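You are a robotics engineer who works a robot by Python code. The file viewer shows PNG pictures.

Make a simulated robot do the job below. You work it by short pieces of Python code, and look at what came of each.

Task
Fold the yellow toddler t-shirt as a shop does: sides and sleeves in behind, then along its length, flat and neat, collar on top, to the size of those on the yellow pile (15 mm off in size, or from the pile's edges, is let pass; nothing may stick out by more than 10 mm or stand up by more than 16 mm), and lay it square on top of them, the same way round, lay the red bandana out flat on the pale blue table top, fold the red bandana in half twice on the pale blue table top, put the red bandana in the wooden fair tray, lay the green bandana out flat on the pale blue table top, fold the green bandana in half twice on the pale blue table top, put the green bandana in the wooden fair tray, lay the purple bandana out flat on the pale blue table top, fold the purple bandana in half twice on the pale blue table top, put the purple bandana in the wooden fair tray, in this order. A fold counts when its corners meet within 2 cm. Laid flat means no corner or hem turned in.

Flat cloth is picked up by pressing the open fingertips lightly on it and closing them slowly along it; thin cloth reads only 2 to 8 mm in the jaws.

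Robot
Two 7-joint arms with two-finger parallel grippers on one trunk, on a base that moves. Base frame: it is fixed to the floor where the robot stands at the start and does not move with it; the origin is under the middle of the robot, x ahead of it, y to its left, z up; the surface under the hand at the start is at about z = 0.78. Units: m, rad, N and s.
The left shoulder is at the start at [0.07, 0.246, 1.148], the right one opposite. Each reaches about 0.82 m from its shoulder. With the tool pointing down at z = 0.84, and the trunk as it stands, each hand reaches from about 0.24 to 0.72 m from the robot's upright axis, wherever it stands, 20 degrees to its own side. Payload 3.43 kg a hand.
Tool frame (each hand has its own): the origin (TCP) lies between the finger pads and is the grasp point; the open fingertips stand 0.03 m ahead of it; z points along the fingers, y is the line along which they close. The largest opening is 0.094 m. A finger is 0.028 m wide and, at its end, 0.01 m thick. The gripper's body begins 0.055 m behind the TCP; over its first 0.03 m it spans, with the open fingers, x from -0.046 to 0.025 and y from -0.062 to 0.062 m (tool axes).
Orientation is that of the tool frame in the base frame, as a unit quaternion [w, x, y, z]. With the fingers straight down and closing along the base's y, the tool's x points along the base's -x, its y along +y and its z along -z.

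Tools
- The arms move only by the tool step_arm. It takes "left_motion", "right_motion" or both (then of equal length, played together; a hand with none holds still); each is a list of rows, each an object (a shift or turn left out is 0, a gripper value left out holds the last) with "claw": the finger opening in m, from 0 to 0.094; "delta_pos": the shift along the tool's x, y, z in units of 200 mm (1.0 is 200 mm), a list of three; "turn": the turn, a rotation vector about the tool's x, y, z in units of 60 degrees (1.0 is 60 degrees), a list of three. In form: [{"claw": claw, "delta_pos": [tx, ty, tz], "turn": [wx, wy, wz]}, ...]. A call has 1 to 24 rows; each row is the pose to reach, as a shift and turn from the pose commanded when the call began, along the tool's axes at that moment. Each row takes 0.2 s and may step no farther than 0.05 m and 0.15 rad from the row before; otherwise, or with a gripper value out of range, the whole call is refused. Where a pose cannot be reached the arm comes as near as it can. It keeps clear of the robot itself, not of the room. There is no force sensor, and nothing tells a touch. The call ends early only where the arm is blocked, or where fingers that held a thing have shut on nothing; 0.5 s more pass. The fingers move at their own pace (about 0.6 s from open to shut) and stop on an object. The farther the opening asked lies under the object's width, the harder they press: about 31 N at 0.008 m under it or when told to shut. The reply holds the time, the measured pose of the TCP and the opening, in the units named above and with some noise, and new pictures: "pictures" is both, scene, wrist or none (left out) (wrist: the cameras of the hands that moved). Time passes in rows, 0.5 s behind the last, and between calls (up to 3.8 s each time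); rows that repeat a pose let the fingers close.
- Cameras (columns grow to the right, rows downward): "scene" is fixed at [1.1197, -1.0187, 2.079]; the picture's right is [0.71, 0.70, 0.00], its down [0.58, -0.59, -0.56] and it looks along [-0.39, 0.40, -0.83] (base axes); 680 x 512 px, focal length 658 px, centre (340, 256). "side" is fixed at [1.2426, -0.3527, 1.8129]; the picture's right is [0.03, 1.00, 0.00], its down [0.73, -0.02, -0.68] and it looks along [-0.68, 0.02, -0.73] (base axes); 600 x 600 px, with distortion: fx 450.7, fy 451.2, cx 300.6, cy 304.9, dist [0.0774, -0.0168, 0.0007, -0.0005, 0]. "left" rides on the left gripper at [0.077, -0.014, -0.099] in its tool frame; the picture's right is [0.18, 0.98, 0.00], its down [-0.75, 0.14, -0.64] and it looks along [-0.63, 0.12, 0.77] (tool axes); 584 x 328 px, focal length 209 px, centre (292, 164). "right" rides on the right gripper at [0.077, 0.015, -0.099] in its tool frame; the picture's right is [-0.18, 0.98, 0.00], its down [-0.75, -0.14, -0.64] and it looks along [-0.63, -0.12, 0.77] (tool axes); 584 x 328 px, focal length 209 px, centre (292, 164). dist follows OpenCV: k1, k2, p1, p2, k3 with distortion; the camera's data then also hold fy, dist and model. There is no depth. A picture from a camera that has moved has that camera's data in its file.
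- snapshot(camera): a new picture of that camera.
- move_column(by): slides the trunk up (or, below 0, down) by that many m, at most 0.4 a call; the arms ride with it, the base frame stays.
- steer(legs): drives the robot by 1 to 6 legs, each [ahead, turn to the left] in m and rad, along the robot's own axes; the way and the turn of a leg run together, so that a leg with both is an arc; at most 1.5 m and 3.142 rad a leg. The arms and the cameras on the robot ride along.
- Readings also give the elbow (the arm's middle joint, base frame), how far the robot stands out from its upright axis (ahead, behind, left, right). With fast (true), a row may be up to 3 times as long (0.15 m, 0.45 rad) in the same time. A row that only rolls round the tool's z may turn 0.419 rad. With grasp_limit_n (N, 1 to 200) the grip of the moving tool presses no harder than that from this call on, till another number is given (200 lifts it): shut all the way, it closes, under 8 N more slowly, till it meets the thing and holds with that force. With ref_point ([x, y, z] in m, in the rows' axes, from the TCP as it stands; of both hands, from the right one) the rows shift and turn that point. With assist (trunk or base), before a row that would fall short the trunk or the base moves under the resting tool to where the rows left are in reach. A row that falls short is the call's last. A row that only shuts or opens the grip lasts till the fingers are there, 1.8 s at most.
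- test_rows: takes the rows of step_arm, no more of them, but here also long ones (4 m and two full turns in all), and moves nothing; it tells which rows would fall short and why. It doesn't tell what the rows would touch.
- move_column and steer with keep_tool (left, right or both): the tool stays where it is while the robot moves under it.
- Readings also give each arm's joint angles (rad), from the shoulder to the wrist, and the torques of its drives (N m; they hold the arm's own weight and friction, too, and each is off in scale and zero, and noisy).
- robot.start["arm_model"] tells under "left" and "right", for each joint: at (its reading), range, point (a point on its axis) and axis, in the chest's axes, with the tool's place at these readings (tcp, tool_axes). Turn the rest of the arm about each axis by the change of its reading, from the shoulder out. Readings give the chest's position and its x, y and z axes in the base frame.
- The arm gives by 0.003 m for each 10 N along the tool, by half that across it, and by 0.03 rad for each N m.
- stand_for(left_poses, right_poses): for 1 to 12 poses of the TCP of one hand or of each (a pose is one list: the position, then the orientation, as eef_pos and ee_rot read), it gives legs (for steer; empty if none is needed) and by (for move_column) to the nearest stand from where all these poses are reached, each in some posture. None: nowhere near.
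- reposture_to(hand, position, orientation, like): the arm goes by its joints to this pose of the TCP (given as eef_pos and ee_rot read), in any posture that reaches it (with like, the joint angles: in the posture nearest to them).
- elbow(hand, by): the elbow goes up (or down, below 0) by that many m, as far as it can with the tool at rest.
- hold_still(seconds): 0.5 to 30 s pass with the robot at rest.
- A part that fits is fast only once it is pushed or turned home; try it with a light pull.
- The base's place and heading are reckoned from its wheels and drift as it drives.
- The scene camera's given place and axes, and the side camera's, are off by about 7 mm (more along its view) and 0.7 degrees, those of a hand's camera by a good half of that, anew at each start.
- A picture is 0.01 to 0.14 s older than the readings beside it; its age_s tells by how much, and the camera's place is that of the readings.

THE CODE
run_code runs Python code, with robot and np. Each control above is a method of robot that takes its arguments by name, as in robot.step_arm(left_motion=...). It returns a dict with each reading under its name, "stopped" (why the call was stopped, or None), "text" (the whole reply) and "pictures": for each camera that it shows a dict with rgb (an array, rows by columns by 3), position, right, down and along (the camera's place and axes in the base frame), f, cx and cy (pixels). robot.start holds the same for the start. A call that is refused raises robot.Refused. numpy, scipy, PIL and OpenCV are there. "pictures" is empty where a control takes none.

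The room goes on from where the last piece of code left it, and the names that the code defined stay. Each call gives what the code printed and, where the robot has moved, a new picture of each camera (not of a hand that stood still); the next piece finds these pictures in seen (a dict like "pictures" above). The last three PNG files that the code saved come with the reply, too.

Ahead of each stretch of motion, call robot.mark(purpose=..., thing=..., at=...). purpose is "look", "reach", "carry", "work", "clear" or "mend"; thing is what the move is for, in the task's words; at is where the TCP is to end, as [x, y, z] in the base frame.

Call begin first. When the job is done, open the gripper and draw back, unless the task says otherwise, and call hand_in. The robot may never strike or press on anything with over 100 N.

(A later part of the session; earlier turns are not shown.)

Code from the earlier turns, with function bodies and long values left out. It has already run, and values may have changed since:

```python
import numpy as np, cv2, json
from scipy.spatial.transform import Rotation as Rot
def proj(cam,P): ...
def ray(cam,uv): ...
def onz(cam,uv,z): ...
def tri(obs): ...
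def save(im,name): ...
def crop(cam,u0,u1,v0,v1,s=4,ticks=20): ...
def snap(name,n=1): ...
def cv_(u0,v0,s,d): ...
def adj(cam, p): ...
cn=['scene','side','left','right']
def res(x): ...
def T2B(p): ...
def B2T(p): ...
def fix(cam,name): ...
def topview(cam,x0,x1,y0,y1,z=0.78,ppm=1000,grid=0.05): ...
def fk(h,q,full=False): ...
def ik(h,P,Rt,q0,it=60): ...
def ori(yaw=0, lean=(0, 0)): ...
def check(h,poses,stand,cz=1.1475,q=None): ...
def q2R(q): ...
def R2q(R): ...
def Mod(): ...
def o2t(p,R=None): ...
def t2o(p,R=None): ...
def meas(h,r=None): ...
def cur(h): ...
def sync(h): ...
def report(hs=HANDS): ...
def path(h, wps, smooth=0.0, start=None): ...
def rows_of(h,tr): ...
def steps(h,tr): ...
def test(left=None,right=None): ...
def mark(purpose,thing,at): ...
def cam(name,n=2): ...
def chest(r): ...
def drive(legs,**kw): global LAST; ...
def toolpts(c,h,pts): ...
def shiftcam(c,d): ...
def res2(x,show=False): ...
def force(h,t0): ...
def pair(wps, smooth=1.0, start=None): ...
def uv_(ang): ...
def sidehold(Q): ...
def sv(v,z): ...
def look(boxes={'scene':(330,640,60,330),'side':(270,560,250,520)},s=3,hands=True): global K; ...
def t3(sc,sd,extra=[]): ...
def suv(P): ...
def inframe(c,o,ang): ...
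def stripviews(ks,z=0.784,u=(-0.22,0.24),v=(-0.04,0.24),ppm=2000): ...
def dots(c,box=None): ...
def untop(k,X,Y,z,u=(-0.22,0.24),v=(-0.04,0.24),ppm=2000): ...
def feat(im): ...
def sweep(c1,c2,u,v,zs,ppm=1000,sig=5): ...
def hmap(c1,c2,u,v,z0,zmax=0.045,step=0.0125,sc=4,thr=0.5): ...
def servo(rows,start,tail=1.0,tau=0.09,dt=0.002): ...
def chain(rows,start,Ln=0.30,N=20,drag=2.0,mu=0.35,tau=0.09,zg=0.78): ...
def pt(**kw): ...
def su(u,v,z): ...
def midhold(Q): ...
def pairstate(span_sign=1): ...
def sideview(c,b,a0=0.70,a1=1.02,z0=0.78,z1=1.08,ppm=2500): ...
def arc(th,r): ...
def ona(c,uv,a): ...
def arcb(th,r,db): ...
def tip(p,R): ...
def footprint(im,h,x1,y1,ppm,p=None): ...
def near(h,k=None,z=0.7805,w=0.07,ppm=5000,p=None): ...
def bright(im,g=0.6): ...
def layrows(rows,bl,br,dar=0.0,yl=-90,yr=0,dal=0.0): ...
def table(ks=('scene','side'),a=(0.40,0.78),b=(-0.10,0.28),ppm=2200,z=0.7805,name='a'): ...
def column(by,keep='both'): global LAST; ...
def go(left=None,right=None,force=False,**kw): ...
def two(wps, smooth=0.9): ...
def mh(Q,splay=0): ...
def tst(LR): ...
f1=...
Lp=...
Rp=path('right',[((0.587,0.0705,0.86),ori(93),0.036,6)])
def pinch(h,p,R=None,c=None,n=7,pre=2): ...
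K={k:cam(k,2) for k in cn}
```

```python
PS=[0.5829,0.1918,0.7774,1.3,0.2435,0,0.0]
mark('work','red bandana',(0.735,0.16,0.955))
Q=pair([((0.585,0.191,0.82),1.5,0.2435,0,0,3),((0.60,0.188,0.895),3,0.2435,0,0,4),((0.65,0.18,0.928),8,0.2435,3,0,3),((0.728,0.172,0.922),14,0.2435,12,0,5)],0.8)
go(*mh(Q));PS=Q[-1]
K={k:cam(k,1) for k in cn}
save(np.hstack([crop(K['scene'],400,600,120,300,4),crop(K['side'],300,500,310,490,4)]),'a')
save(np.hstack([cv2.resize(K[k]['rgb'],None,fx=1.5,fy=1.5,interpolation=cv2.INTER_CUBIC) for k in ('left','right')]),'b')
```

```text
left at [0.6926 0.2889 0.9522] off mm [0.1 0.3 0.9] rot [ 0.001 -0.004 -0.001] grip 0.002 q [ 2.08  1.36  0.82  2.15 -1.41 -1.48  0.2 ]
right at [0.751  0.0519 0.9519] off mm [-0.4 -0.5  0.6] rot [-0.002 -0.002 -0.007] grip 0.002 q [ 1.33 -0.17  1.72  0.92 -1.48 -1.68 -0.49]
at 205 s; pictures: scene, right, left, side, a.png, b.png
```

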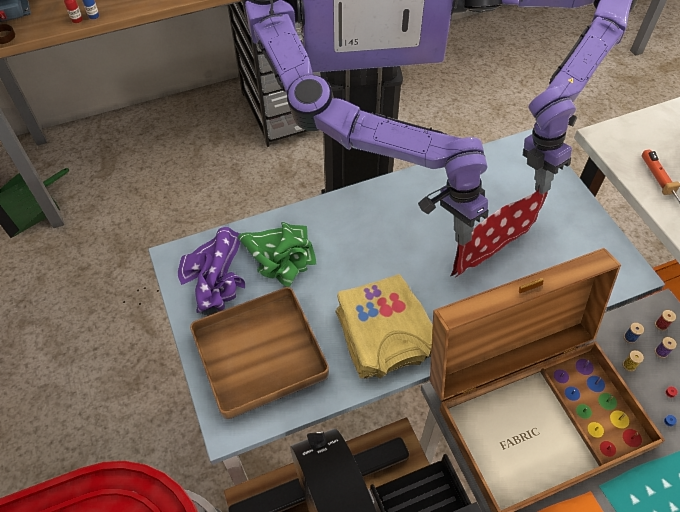

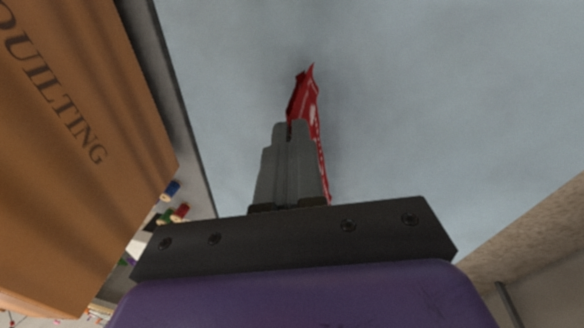

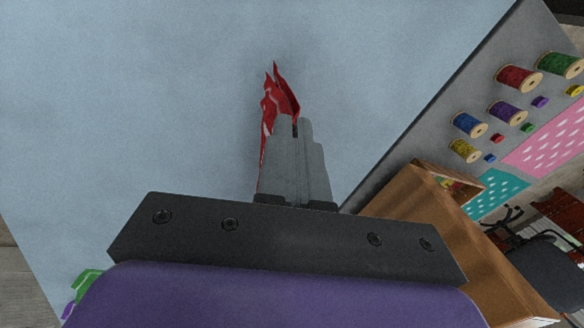

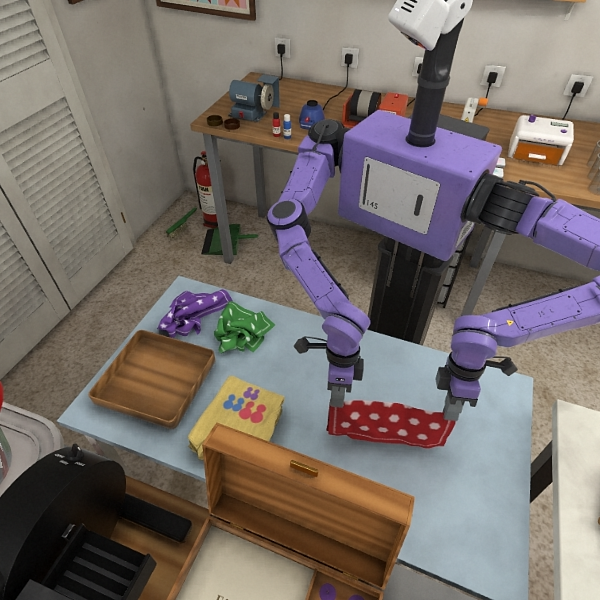

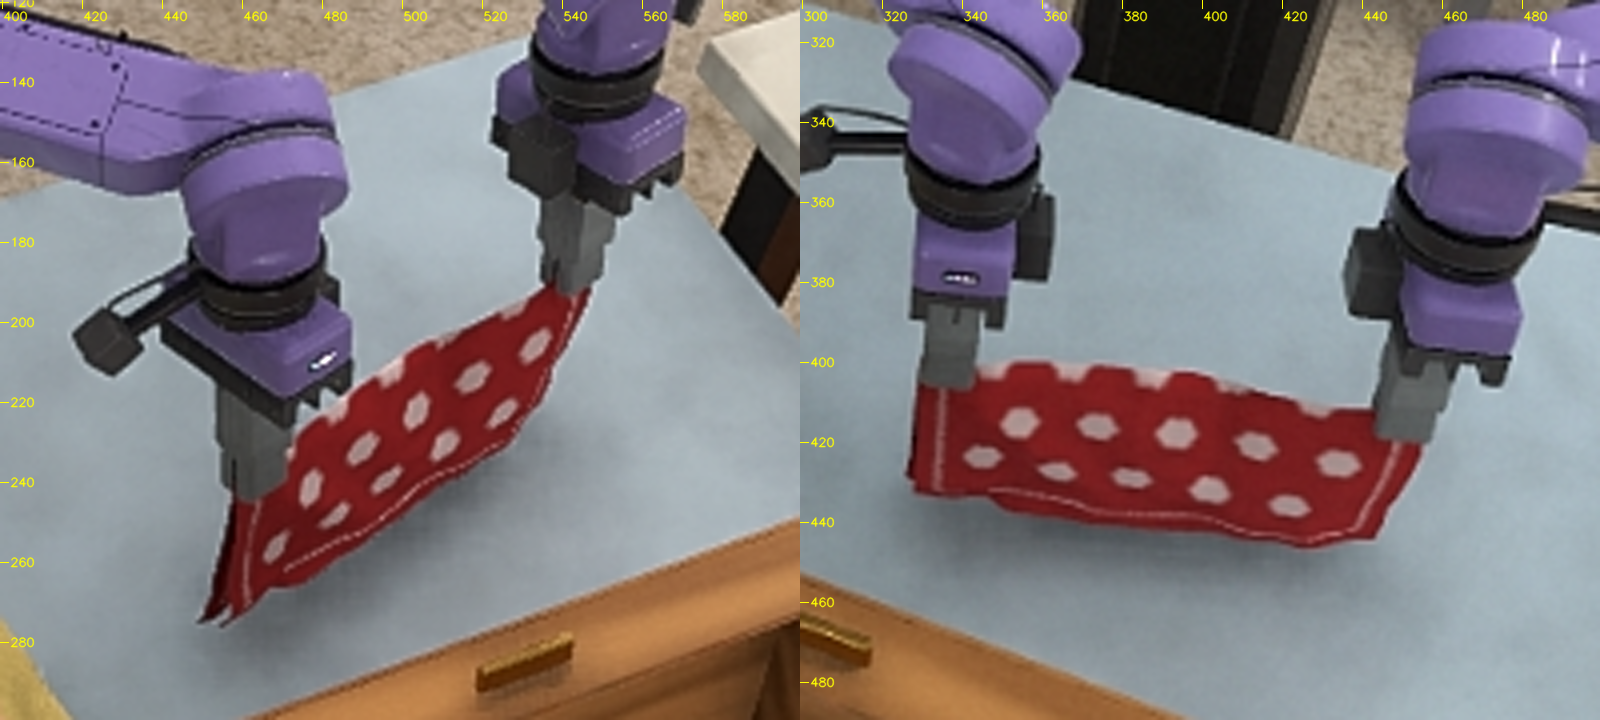

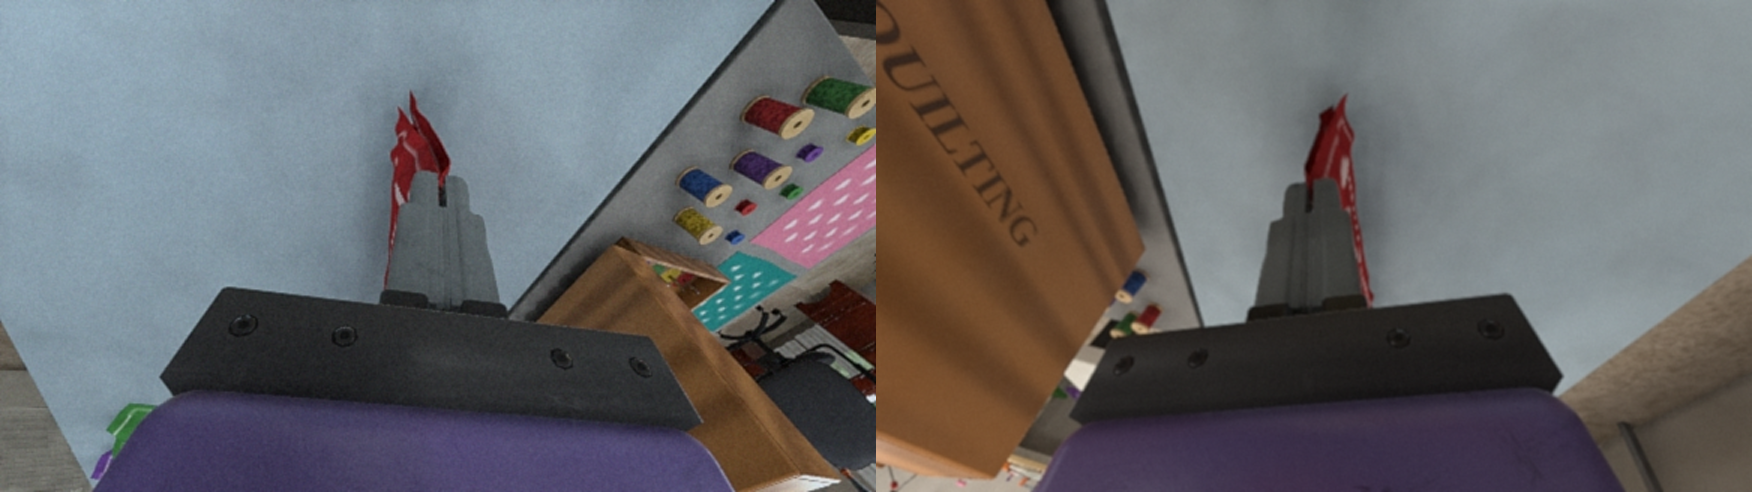

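```python
def laydown(c0,ph,span,prof,smooth=0.6):
    u,v=uv_(ph);c0=np.array([c0[0],c0[1],0.0])
    return pair([(c0-u*s+np.array([0,0,z]),ph,span,t,cl,n) for s,z,t,cl,n in prof],smooth)
mark('work','red bandana',(0.57,0.135,0.815))
Q=laydown((0.728,0.172),14,0.2435,[(0.038,0.897,24,0,2),(0.092,0.85,37,0,3),(0.145,0.794,47,0,4)])
go(*mh(Q));PS=Q[-1]
K={k:cam(k,2) for k in cn}
table(('scene','side'),a=(0.45,0.81),b=(-0.04,0.34),ppm=2100)
save(np.hstack([cv2.resize(K[k]['rgb'],None,fx=1.5,fy=1.5,interpolation=cv2.INTER_CUBIC) for k in ('left','right')]),'b')
```

```text
left at [0.5369 0.2503 0.8153] off mm [0.4 0.5 0.8] rot [-0.002  0.008  0.003] grip 0.002 q [ 1.3   0.92  0.66  2.38 -2.46 -2.08  1.63]
right at [0.5951 0.0137 0.8154] off mm [-0.3  0.2  0.9] rot [ 0.     0.004 -0.004] grip 0.002 q [ 0.94  0.42  1.36  1.87 -2.76 -1.25  0.18]
at 208 s; pictures: scene, right, left, side, a.png, b.png
```

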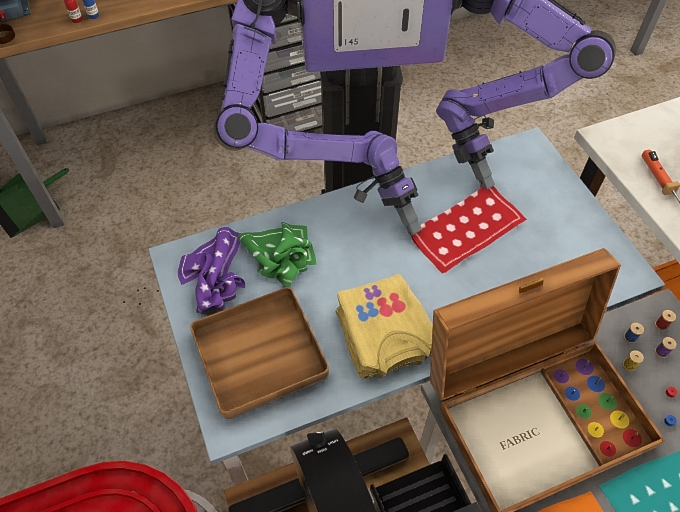

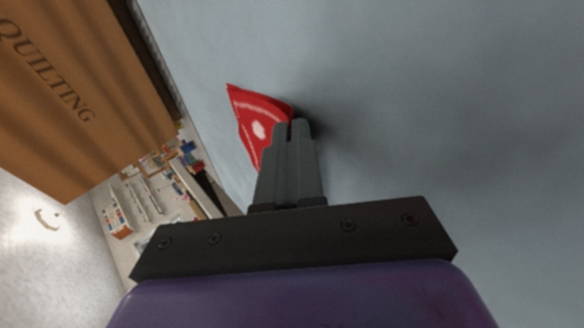

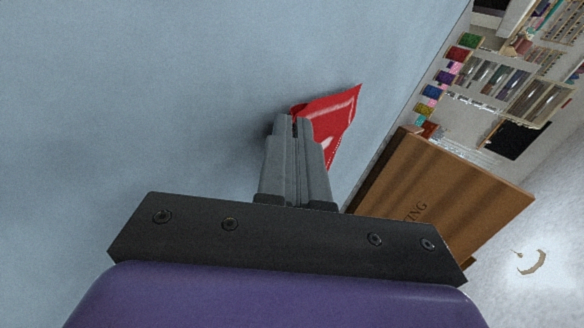

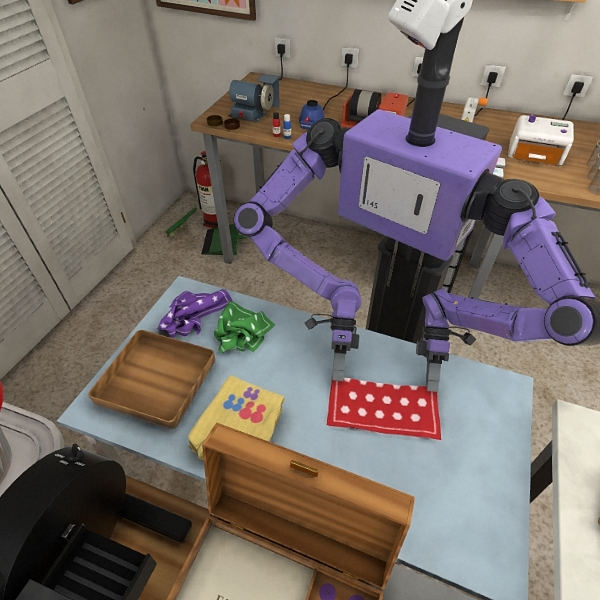

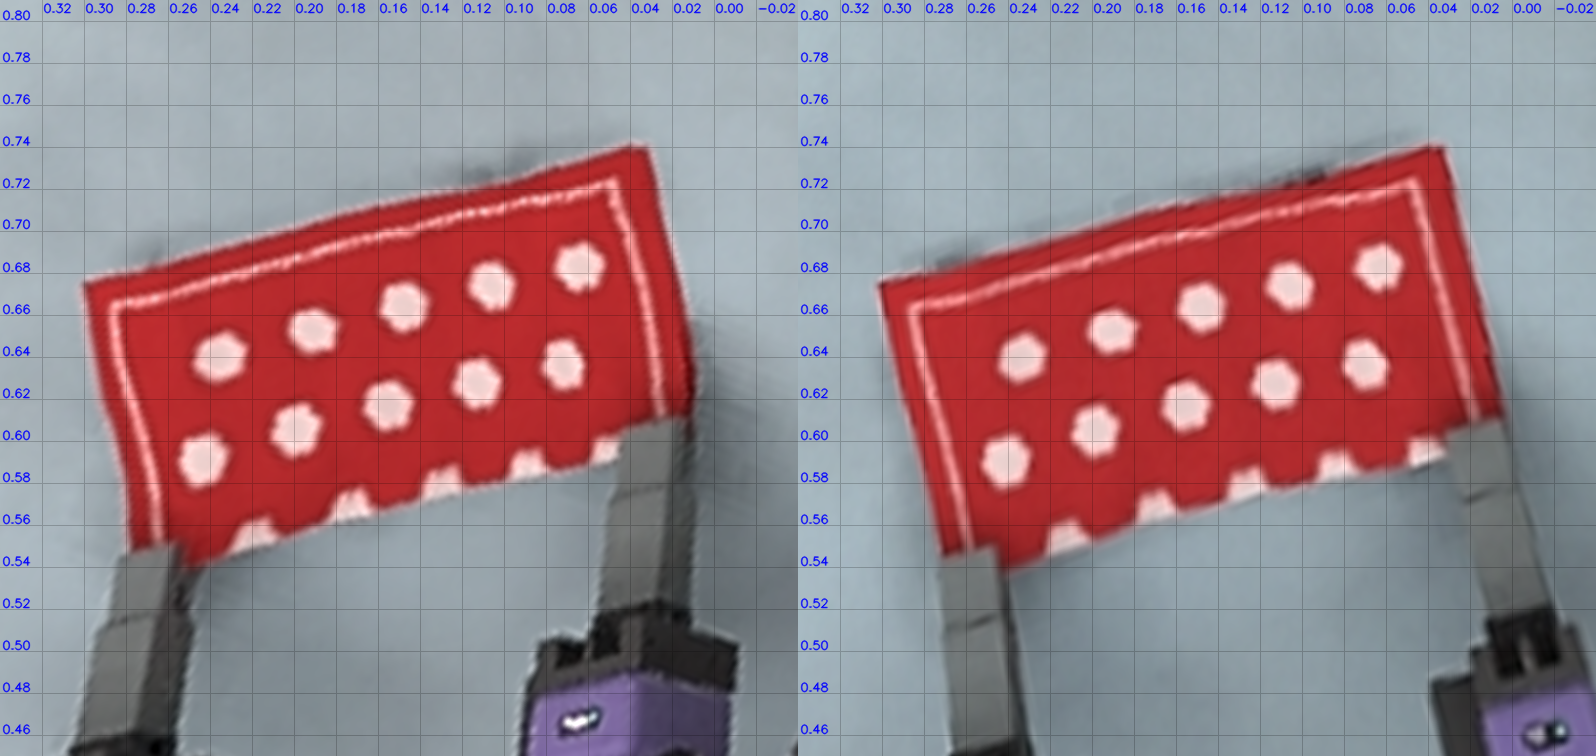

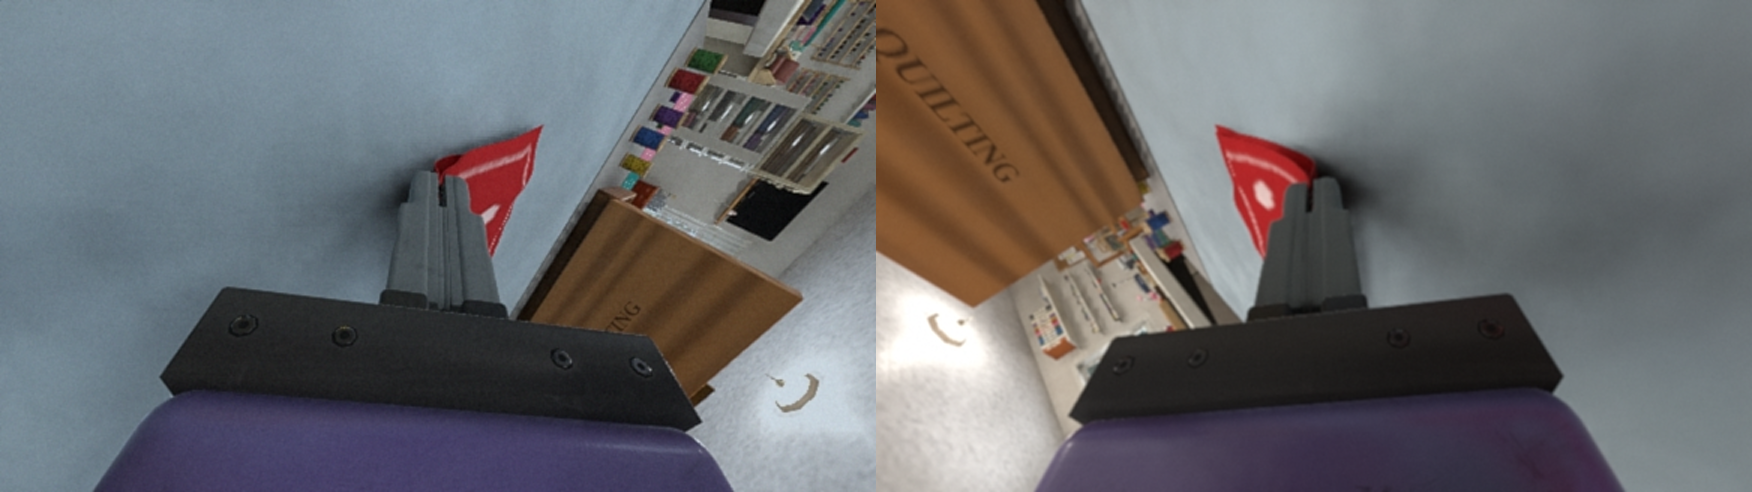

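```python
mark('clear','red bandana',(0.55,0.13,0.85))
u,v=uv_(14);c=np.array([PS[0],PS[1],0])
Q1=pair([(c+[0,0,0.7965],14,0.2435,47,0.018,3),(c-0.028*u+[0,0,0.803],14,0.2435,46,0.018,3)],0)
Q2=pair([(c-0.034*u+[0,0,0.835],10,0.24,28,0.024,3),((0.60,0.143,0.852),-20,0.21,4,0.034,6),((0.646,0.153,0.838),-76,0.128,0,0.036,8)],0.7,start=Q1[-1])
Q=np.vstack([Q1,Q2]);Q=np.c_[Q,np.r_[np.zeros(len(Q)-8),np.linspace(0,3,8)]]
LR=mh(Q);print(tst(LR))
go(*LR);PS=Q[-1][:7]
K={k:cam(k,2) for k in cn}
table(('scene','side'),a=(0.45,0.81),b=(-0.04,0.34),ppm=2100)
table(('left','right'),a=(0.45,0.81),b=(-0.04,0.34),ppm=2100,name='b')
```

```text
left hand would fall short: row 8, 9, 10, 11, 12, 13, 14 (row 8: joint 4 at its end (1 is at the shoulder); short by 0.014 m and 0.105 rad; another posture of the arm reaches the last pose; with assist the robot looks for a place from which the rows are in reach)
Traceback (most recent call last):
  File "code92", line 7, in <module>
    go(*LR);PS=Q[-1][:7]
    ~~^^^^^
  File "code64", line 12, in go
    if 'every row is in reach' not in r['text']: raise RuntimeError(r['text'])
                                                 ^^^^^^^^^^^^^^^^^^^^^^^^^^^^^
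RuntimeError: left hand would fall short: row 8, 9, 10, 11, 12, 13, 14 (row 8: joint 4 at its end (1 is at the shoulder); short by 0.014 m and 0.105 rad; another posture of the arm reaches the last pose; with assist the robot looks for a place from which the rows are in reach)
at 208 s; pictures: scene, side
```

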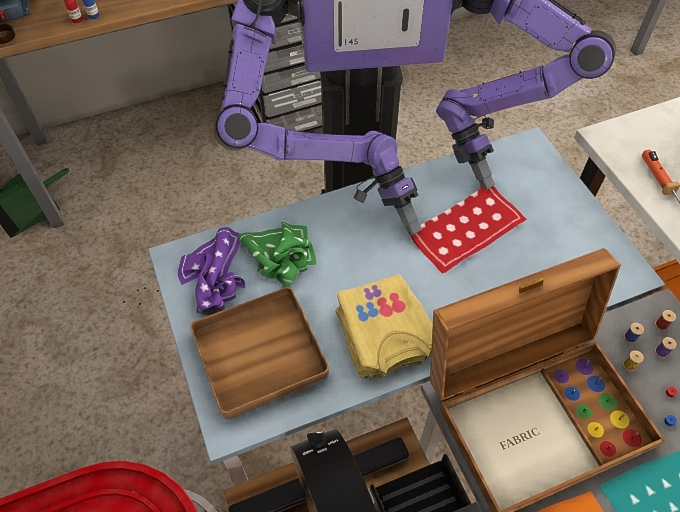

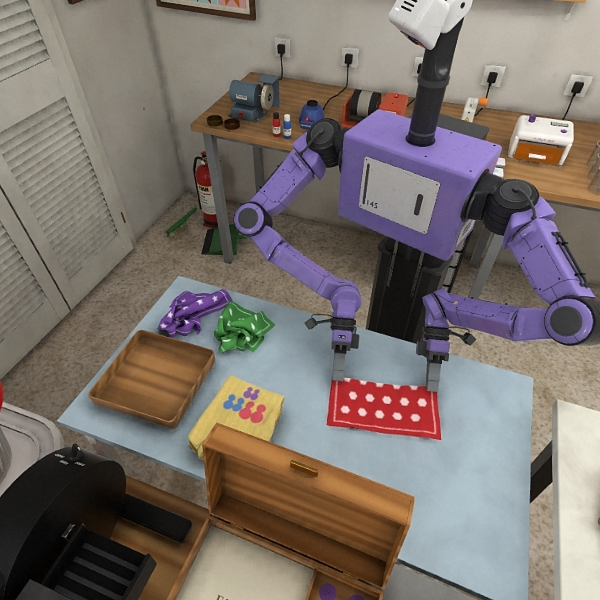

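```python
Q2=pair([(c-0.030*u-0.035*v+[0,0,0.818],8,0.19,30,0.024,4),((0.585,0.115,0.85),-15,0.18,6,0.034,5),((0.646,0.153,0.838),-76,0.128,0,0.036,9)],0.7,start=Q1[-1])
Q=np.vstack([Q1,Q2]);Q=np.c_[Q,np.r_[np.zeros(len(Q)-9),np.linspace(0,3,9)]]
LR=mh(Q);print(tst(LR))
go(*LR);PS=Q[-1][:7]
K={k:cam(k,2) for k in cn}
table(('scene','side'),a=(0.45,0.81),b=(-0.04,0.34),ppm=2100)
table(('left','right'),a=(0.45,0.81),b=(-0.04,0.34),ppm=2100,name='b')
```

```text
every row is in reach
left at [0.7096 0.1696 0.8684] off mm [0.  0.7 0.4] rot [ 0.003 -0.001 -0.   ] grip 0.0348 q [ 1.7   0.83  0.98  1.72 -1.14 -1.27 -1.43]
right at [0.5828 0.1372 0.869 ] off mm [0.4 0.1 1. ] rot [-0.004  0.005 -0.002] grip 0.0342 q [ 1.03 -0.18  1.64  1.33 -1.55 -1.91  1.57]
at 214 s; pictures: scene, right, left, side, a.png, b.png
```

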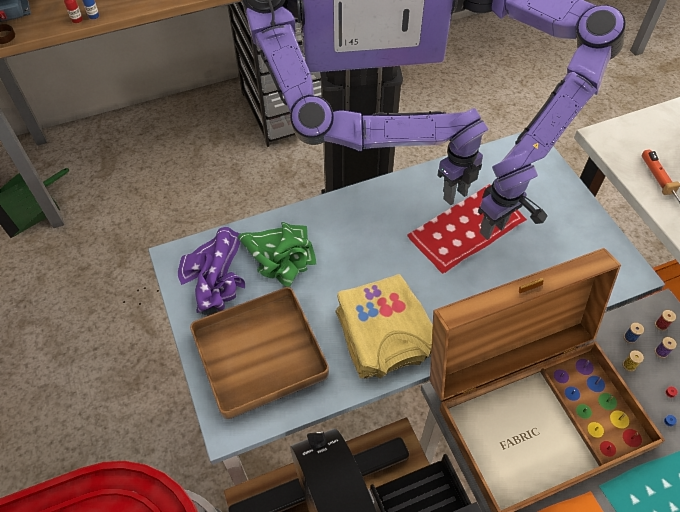

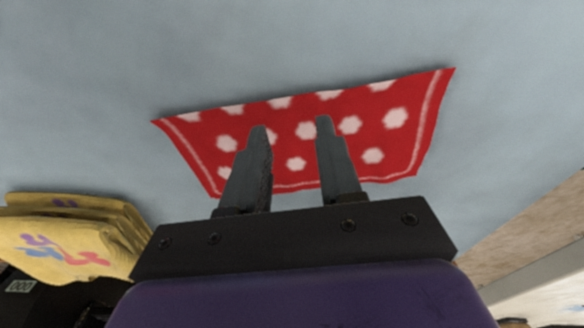

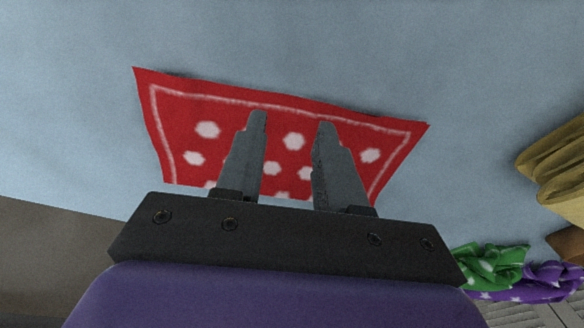

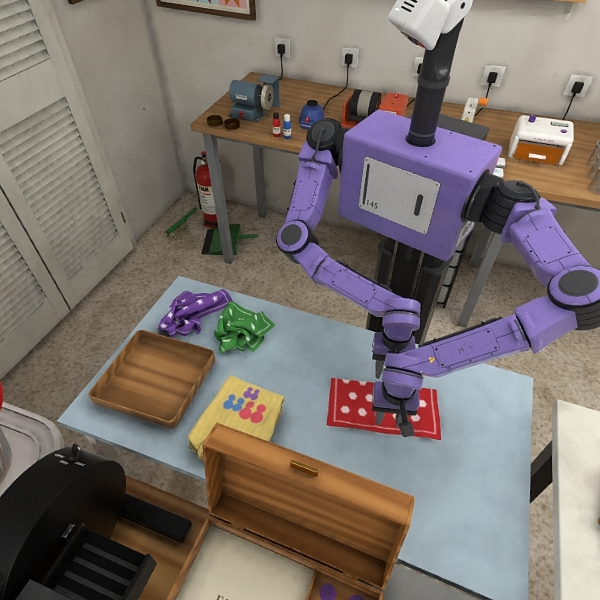

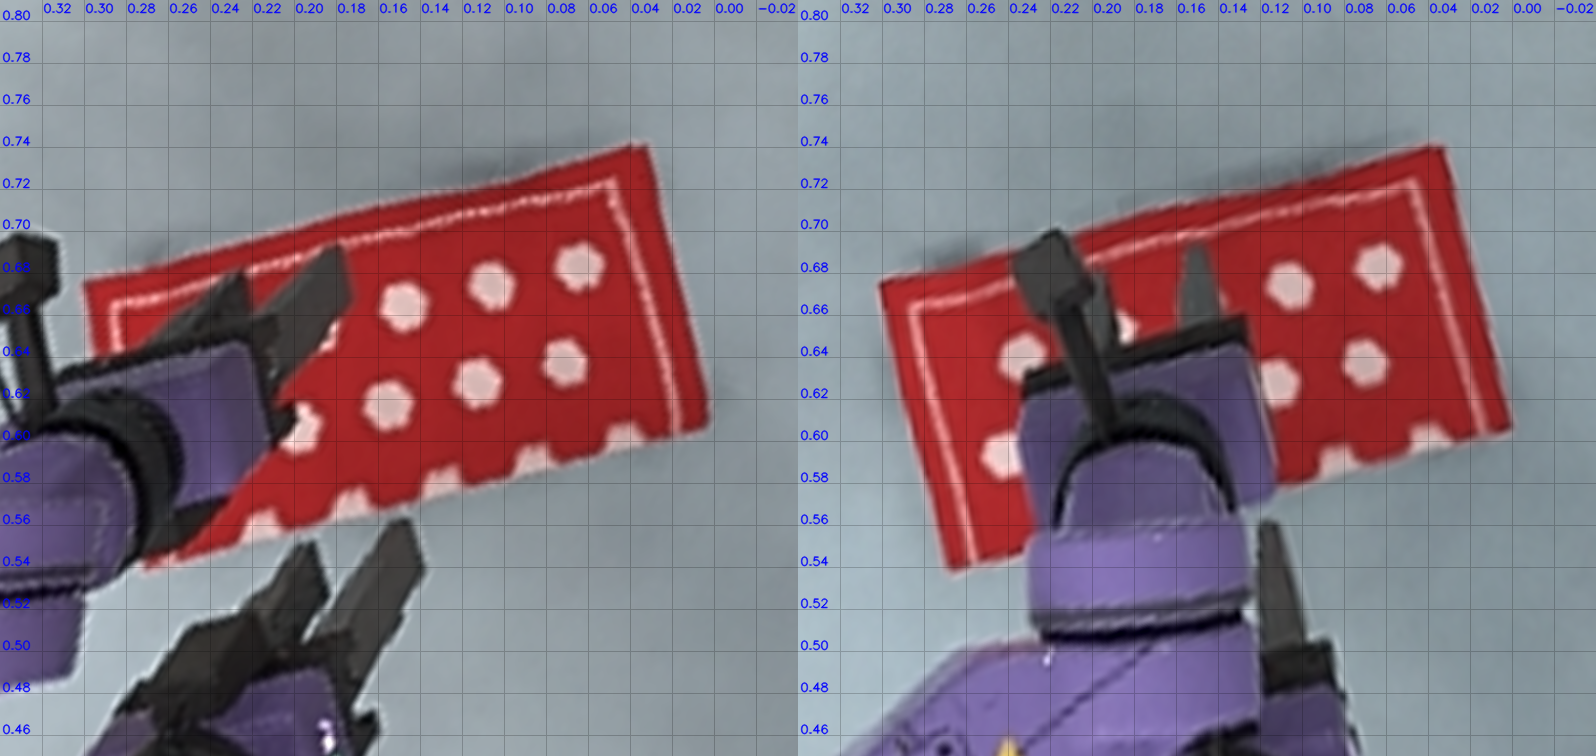

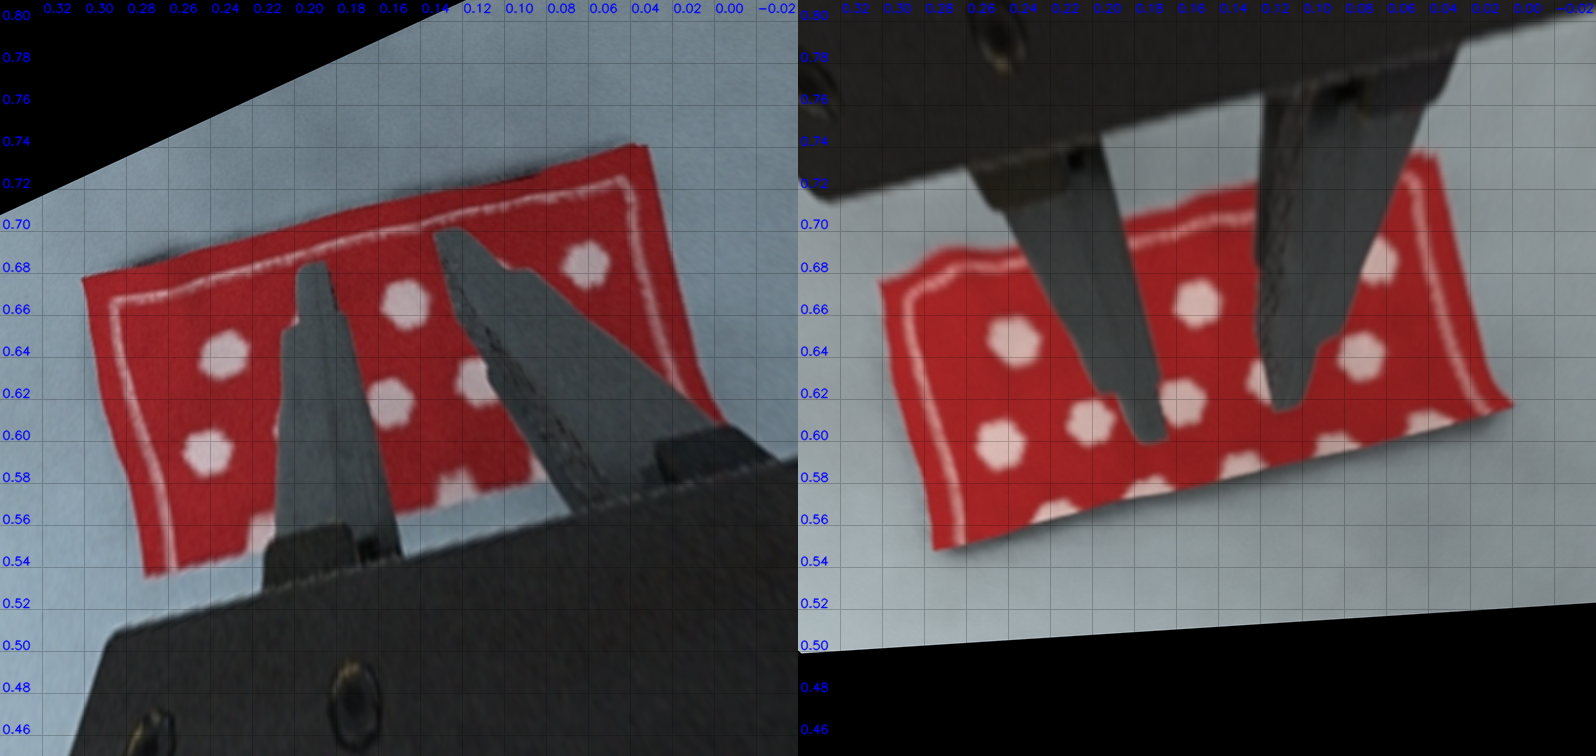

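```python
for sp,span in[(0,0.105),(0,0.11),(0,0.115),(2,0.105),(2,0.11)]:
    print(sp,span,tst(mh([(0.644,0.152,0.80,-76,span,0,0.036),(0.644,0.152,0.779,-76,span,0,0.0)],sp))[:200])
for ph,c0 in[(-76,(0.64,0.2)),(-45,(0.68,0.12)),(-20,(0.70,0.10)),(-30,(0.66,0.06))]:
    u,v=uv_(ph);c0=np.array([*c0,0]);sg=1
    Q=[(0.644,0.152,0.90,-76,0.112,0,0)]+[(*(c0-u*s+[0,0,z]),ph,0.112,t,cl) for s,z,t,cl in[(0,0.925,12,0),(0.038,0.897,24,0),(0.092,0.85,37,0),(0.145,0.796,47,0),(0.175,0.805,47,0.018),(0.17,0.84,25,0.018)]]
    print(ph,np.round(Q[-3][:3],3),tst(mh(Q,2))[:300])
save(np.hstack([crop(K['scene'],395,535,170,285,6),crop(K['right'],140,470,55,205,3)[:450].repeat(2,0)[:690]]),'a')
```

```text
0 0.105 every row is in reach
0 0.11 every row is in reach
0 0.115 every row is in reach
2 0.105 every row is in reach
2 0.11 every row is in reach
-76 [0.605 0.341 0.796] right hand would fall short: row 2, 3, 4, 5, 6, 7 (row 2: the arm would meet the robot's body; short by 0.022 m and 0.07 rad; no clear posture reaches the last pose from here; with assist the robot looks for a place from which the rows are in reach)
-45 [0.577 0.223 0.796] right hand would fall short: row 4, 5, 6, 7 (row 4: the arm would meet the robot's body; short by 0.028 m and 0.087 rad; no clear posture reaches the last pose from here; it does with the tool turned by [0.227, -0.087, 0.087] rad about the base axes; with assist the robot looks for a place from whic
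-20 [0.564 0.15  0.796] left hand would fall short: row 7 (row 7: joint 4 at its end (1 is at the shoulder); short by 0.03 m and 0.262 rad; the last pose is in reach with the trunk moved by 0.05 m; with assist the robot looks for a place from which the rows are in reach)
-30 [0.534 0.132 0.796] left hand would fall short: row 7 (row 7: joint 4 at its end (1 is at the shoulder); short by 0.033 m and 0.297 rad; the last pose is in reach with the trunk moved by 0.05 m; with assist the robot looks for a place from which the rows are in reach)
at 214 s; pictures: scene, side, a.png
```

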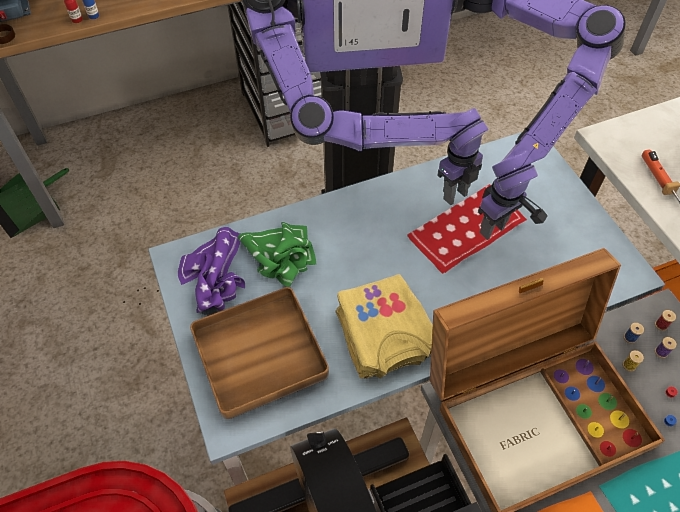

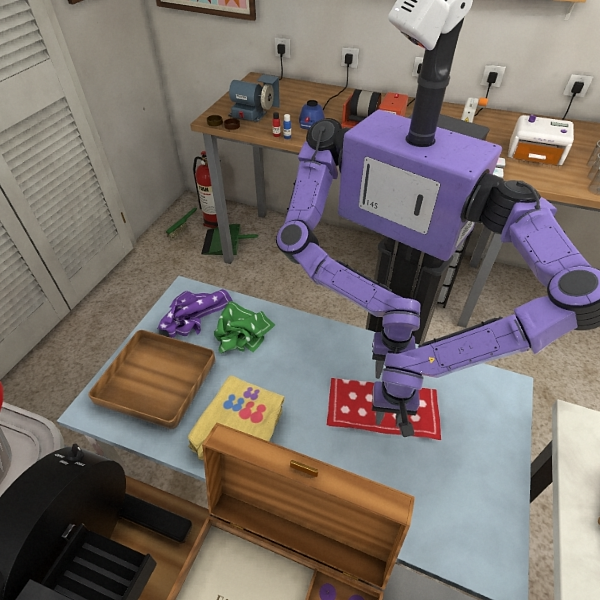

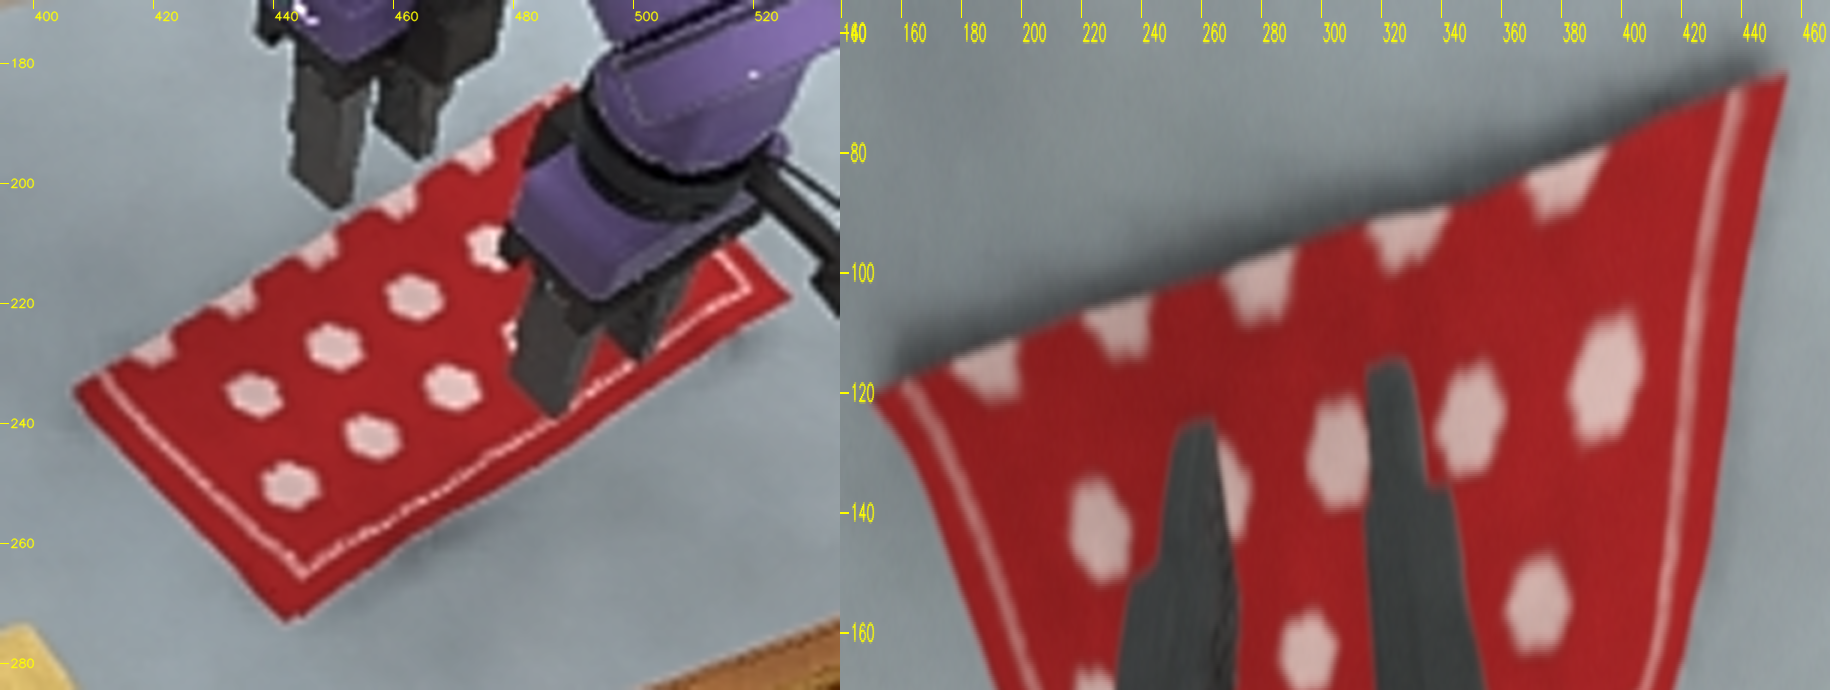

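```python
for ph,c0 in[(-8,(0.715,0.04)),(-16,(0.715,0.03)),(0,(0.715,0.05))]:
    u,v=uv_(ph);c0=np.array([*c0,0])
    Q=[(0.644,0.152,0.90,-76,0.112,0,0)]+[(*(c0-u*s+[0,0,z]),ph,0.112,t,cl) for s,z,t,cl in[(0,0.925,12,0),(0.038,0.897,24,0),(0.092,0.85,37,0),(0.145,0.796,47,0),(0.175,0.805,47,0.018),(0.175,0.83,35,0.018)]]
    print(ph,np.round(Q[-3][:3],3),tst(mh(Q,2))[:300])
mark('work','red bandana',(0.644,0.152,0.809))
Q=pair([((0.6443,0.152,0.797),-76,0.112,0,0.038,3),((0.6443,0.152,0.7788),-76,0.112,0,0.038,3),((0.6443,0.152,0.7788),-76,0.112,0,0.038,1),((0.6443,0.152,0.7788),-76,0.112,0,0.0,8)],0)
go(*mh(Q,2));PS=Q[-1]
K={k:cam(k,2) for k in cn}
table(('scene','side'),a=(0.45,0.81),b=(-0.04,0.34),ppm=2100)
save(np.hstack([cv2.resize(K[k]['rgb'],None,fx=1.5,fy=1.5,interpolation=cv2.INTER_CUBIC) for k in ('left','right')]),'b')
```

```text
-8 [0.571 0.06  0.796] every row is in reach
-16 [0.576 0.07  0.796] every row is in reach
0 [0.57  0.05  0.796] every row is in reach
left at [0.6997 0.1661 0.8118] off mm [0.  0.3 3. ] rot [ 0.    -0.003 -0.004] grip 0.002 q [ 1.58  0.77  0.96  1.66 -1.28 -1.14 -1.43]
right at [0.5887 0.1377 0.8104] off mm [-0.2 -0.5  1.6] rot [-0.    -0.003 -0.004] grip 0.0023 q [ 0.96 -0.22  1.59  1.16 -1.67 -1.74  1.43]
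at 218 s; pictures: scene, right, left, side, a.png, b.png
```

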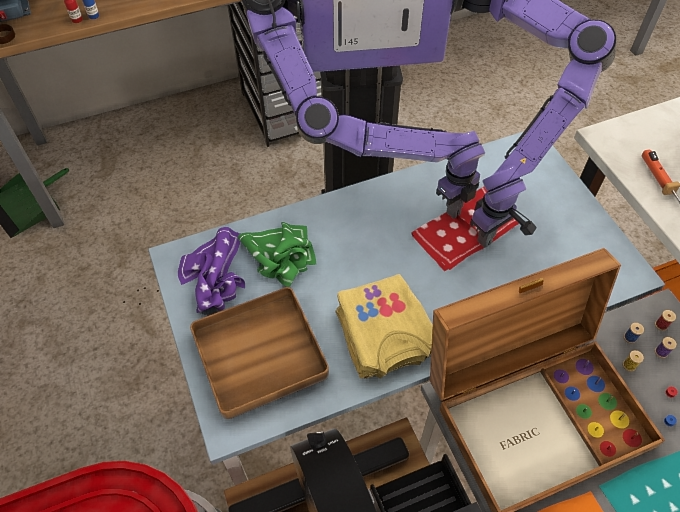

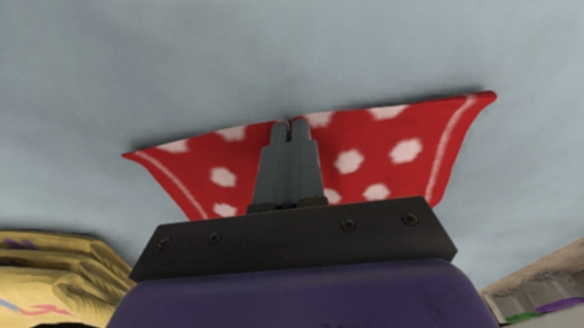

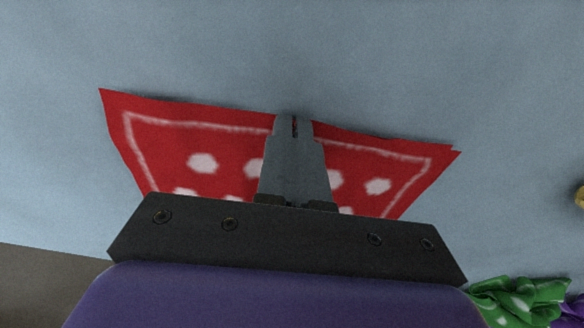

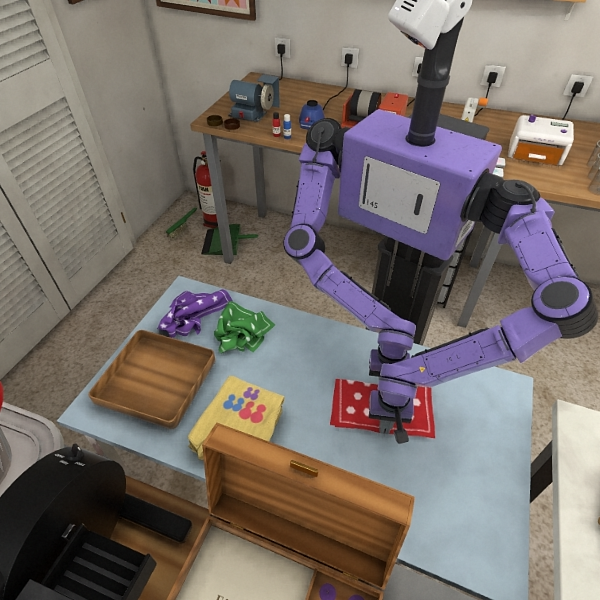

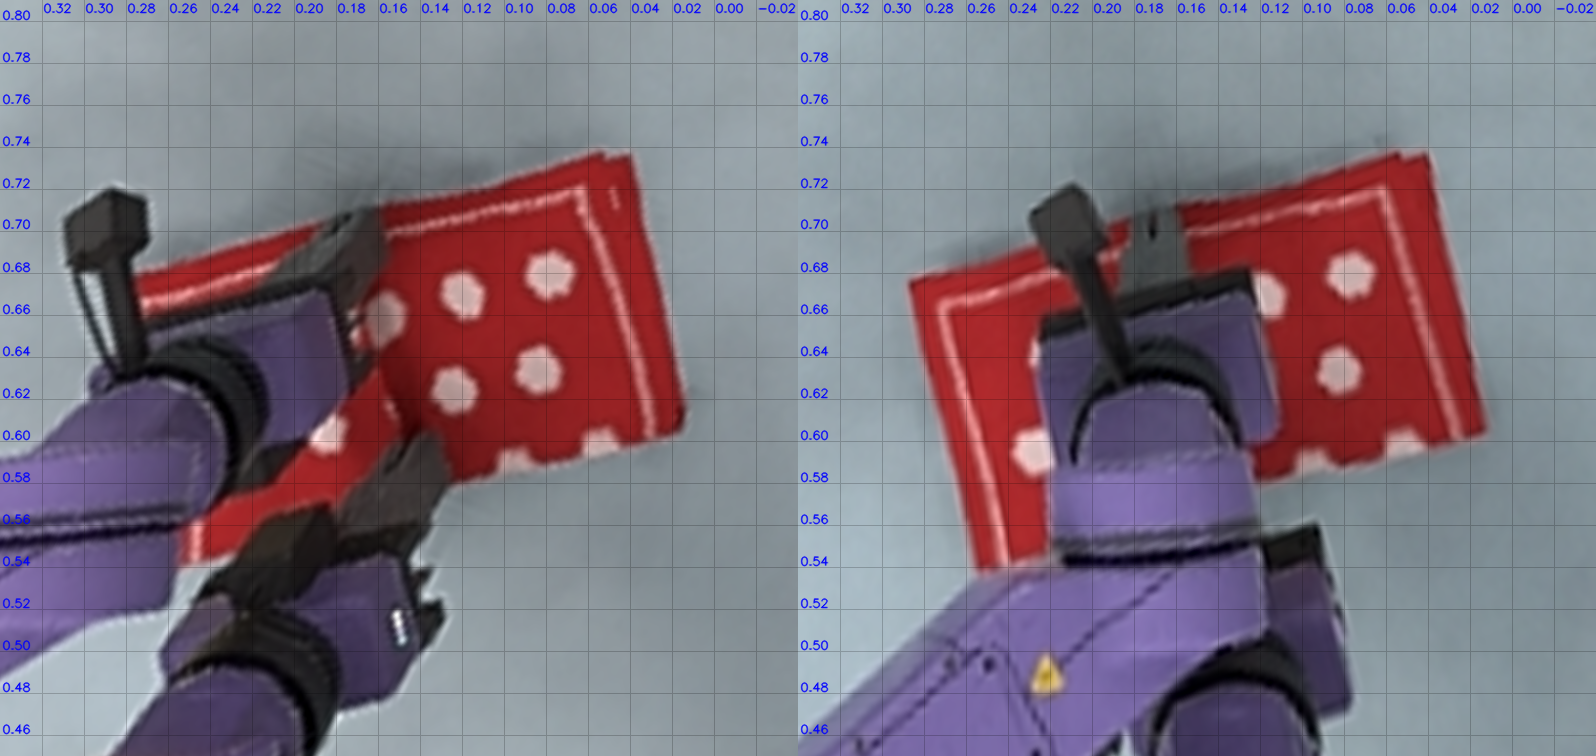

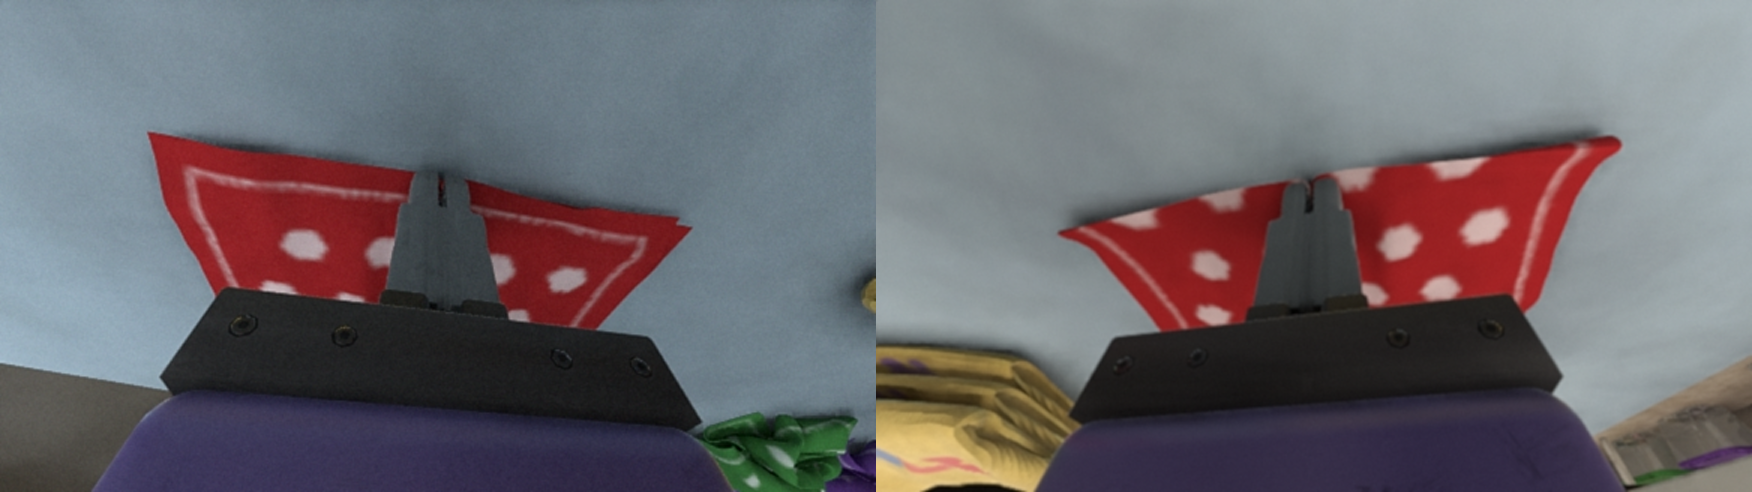

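```python
mark('work','red bandana',(0.71,0.04,0.955))
Q=pair([((0.6443,0.152,0.82),-76,0.112,0,0,3),((0.646,0.148,0.90),-72,0.112,0,0,5),((0.67,0.11,0.93),-45,0.112,3,0,4),((0.712,0.042,0.926),-8,0.112,12,0,6)],0.8)
go(*mh(Q,2));PS=Q[-1]
K={k:cam(k,1) for k in cn}
save(np.hstack([crop(K['scene'],360,560,140,320,4),crop(K['side'],250,450,310,490,4)]),'a')
save(np.hstack([crop(K[k],210,370,30,190,5) for k in ('left','right')]),'b')
```

```text
left at [0.7141 0.0998 0.9557] off mm [0.3 0.4 0.4] rot [ 0.    -0.001  0.001] grip 0.0017 q [ 1.99  0.7   0.9   1.89 -1.26 -1.18  0.03]
right at [ 0.6976 -0.0135  0.9561] off mm [-0.3  0.2  0.8] rot [-0.003  0.001 -0.002] grip 0.0023 q [ 1.1   0.1   1.95  1.41 -1.58 -2.02  0.1 ]
at 224 s; pictures: scene, right, left, side, a.png, b.png
```

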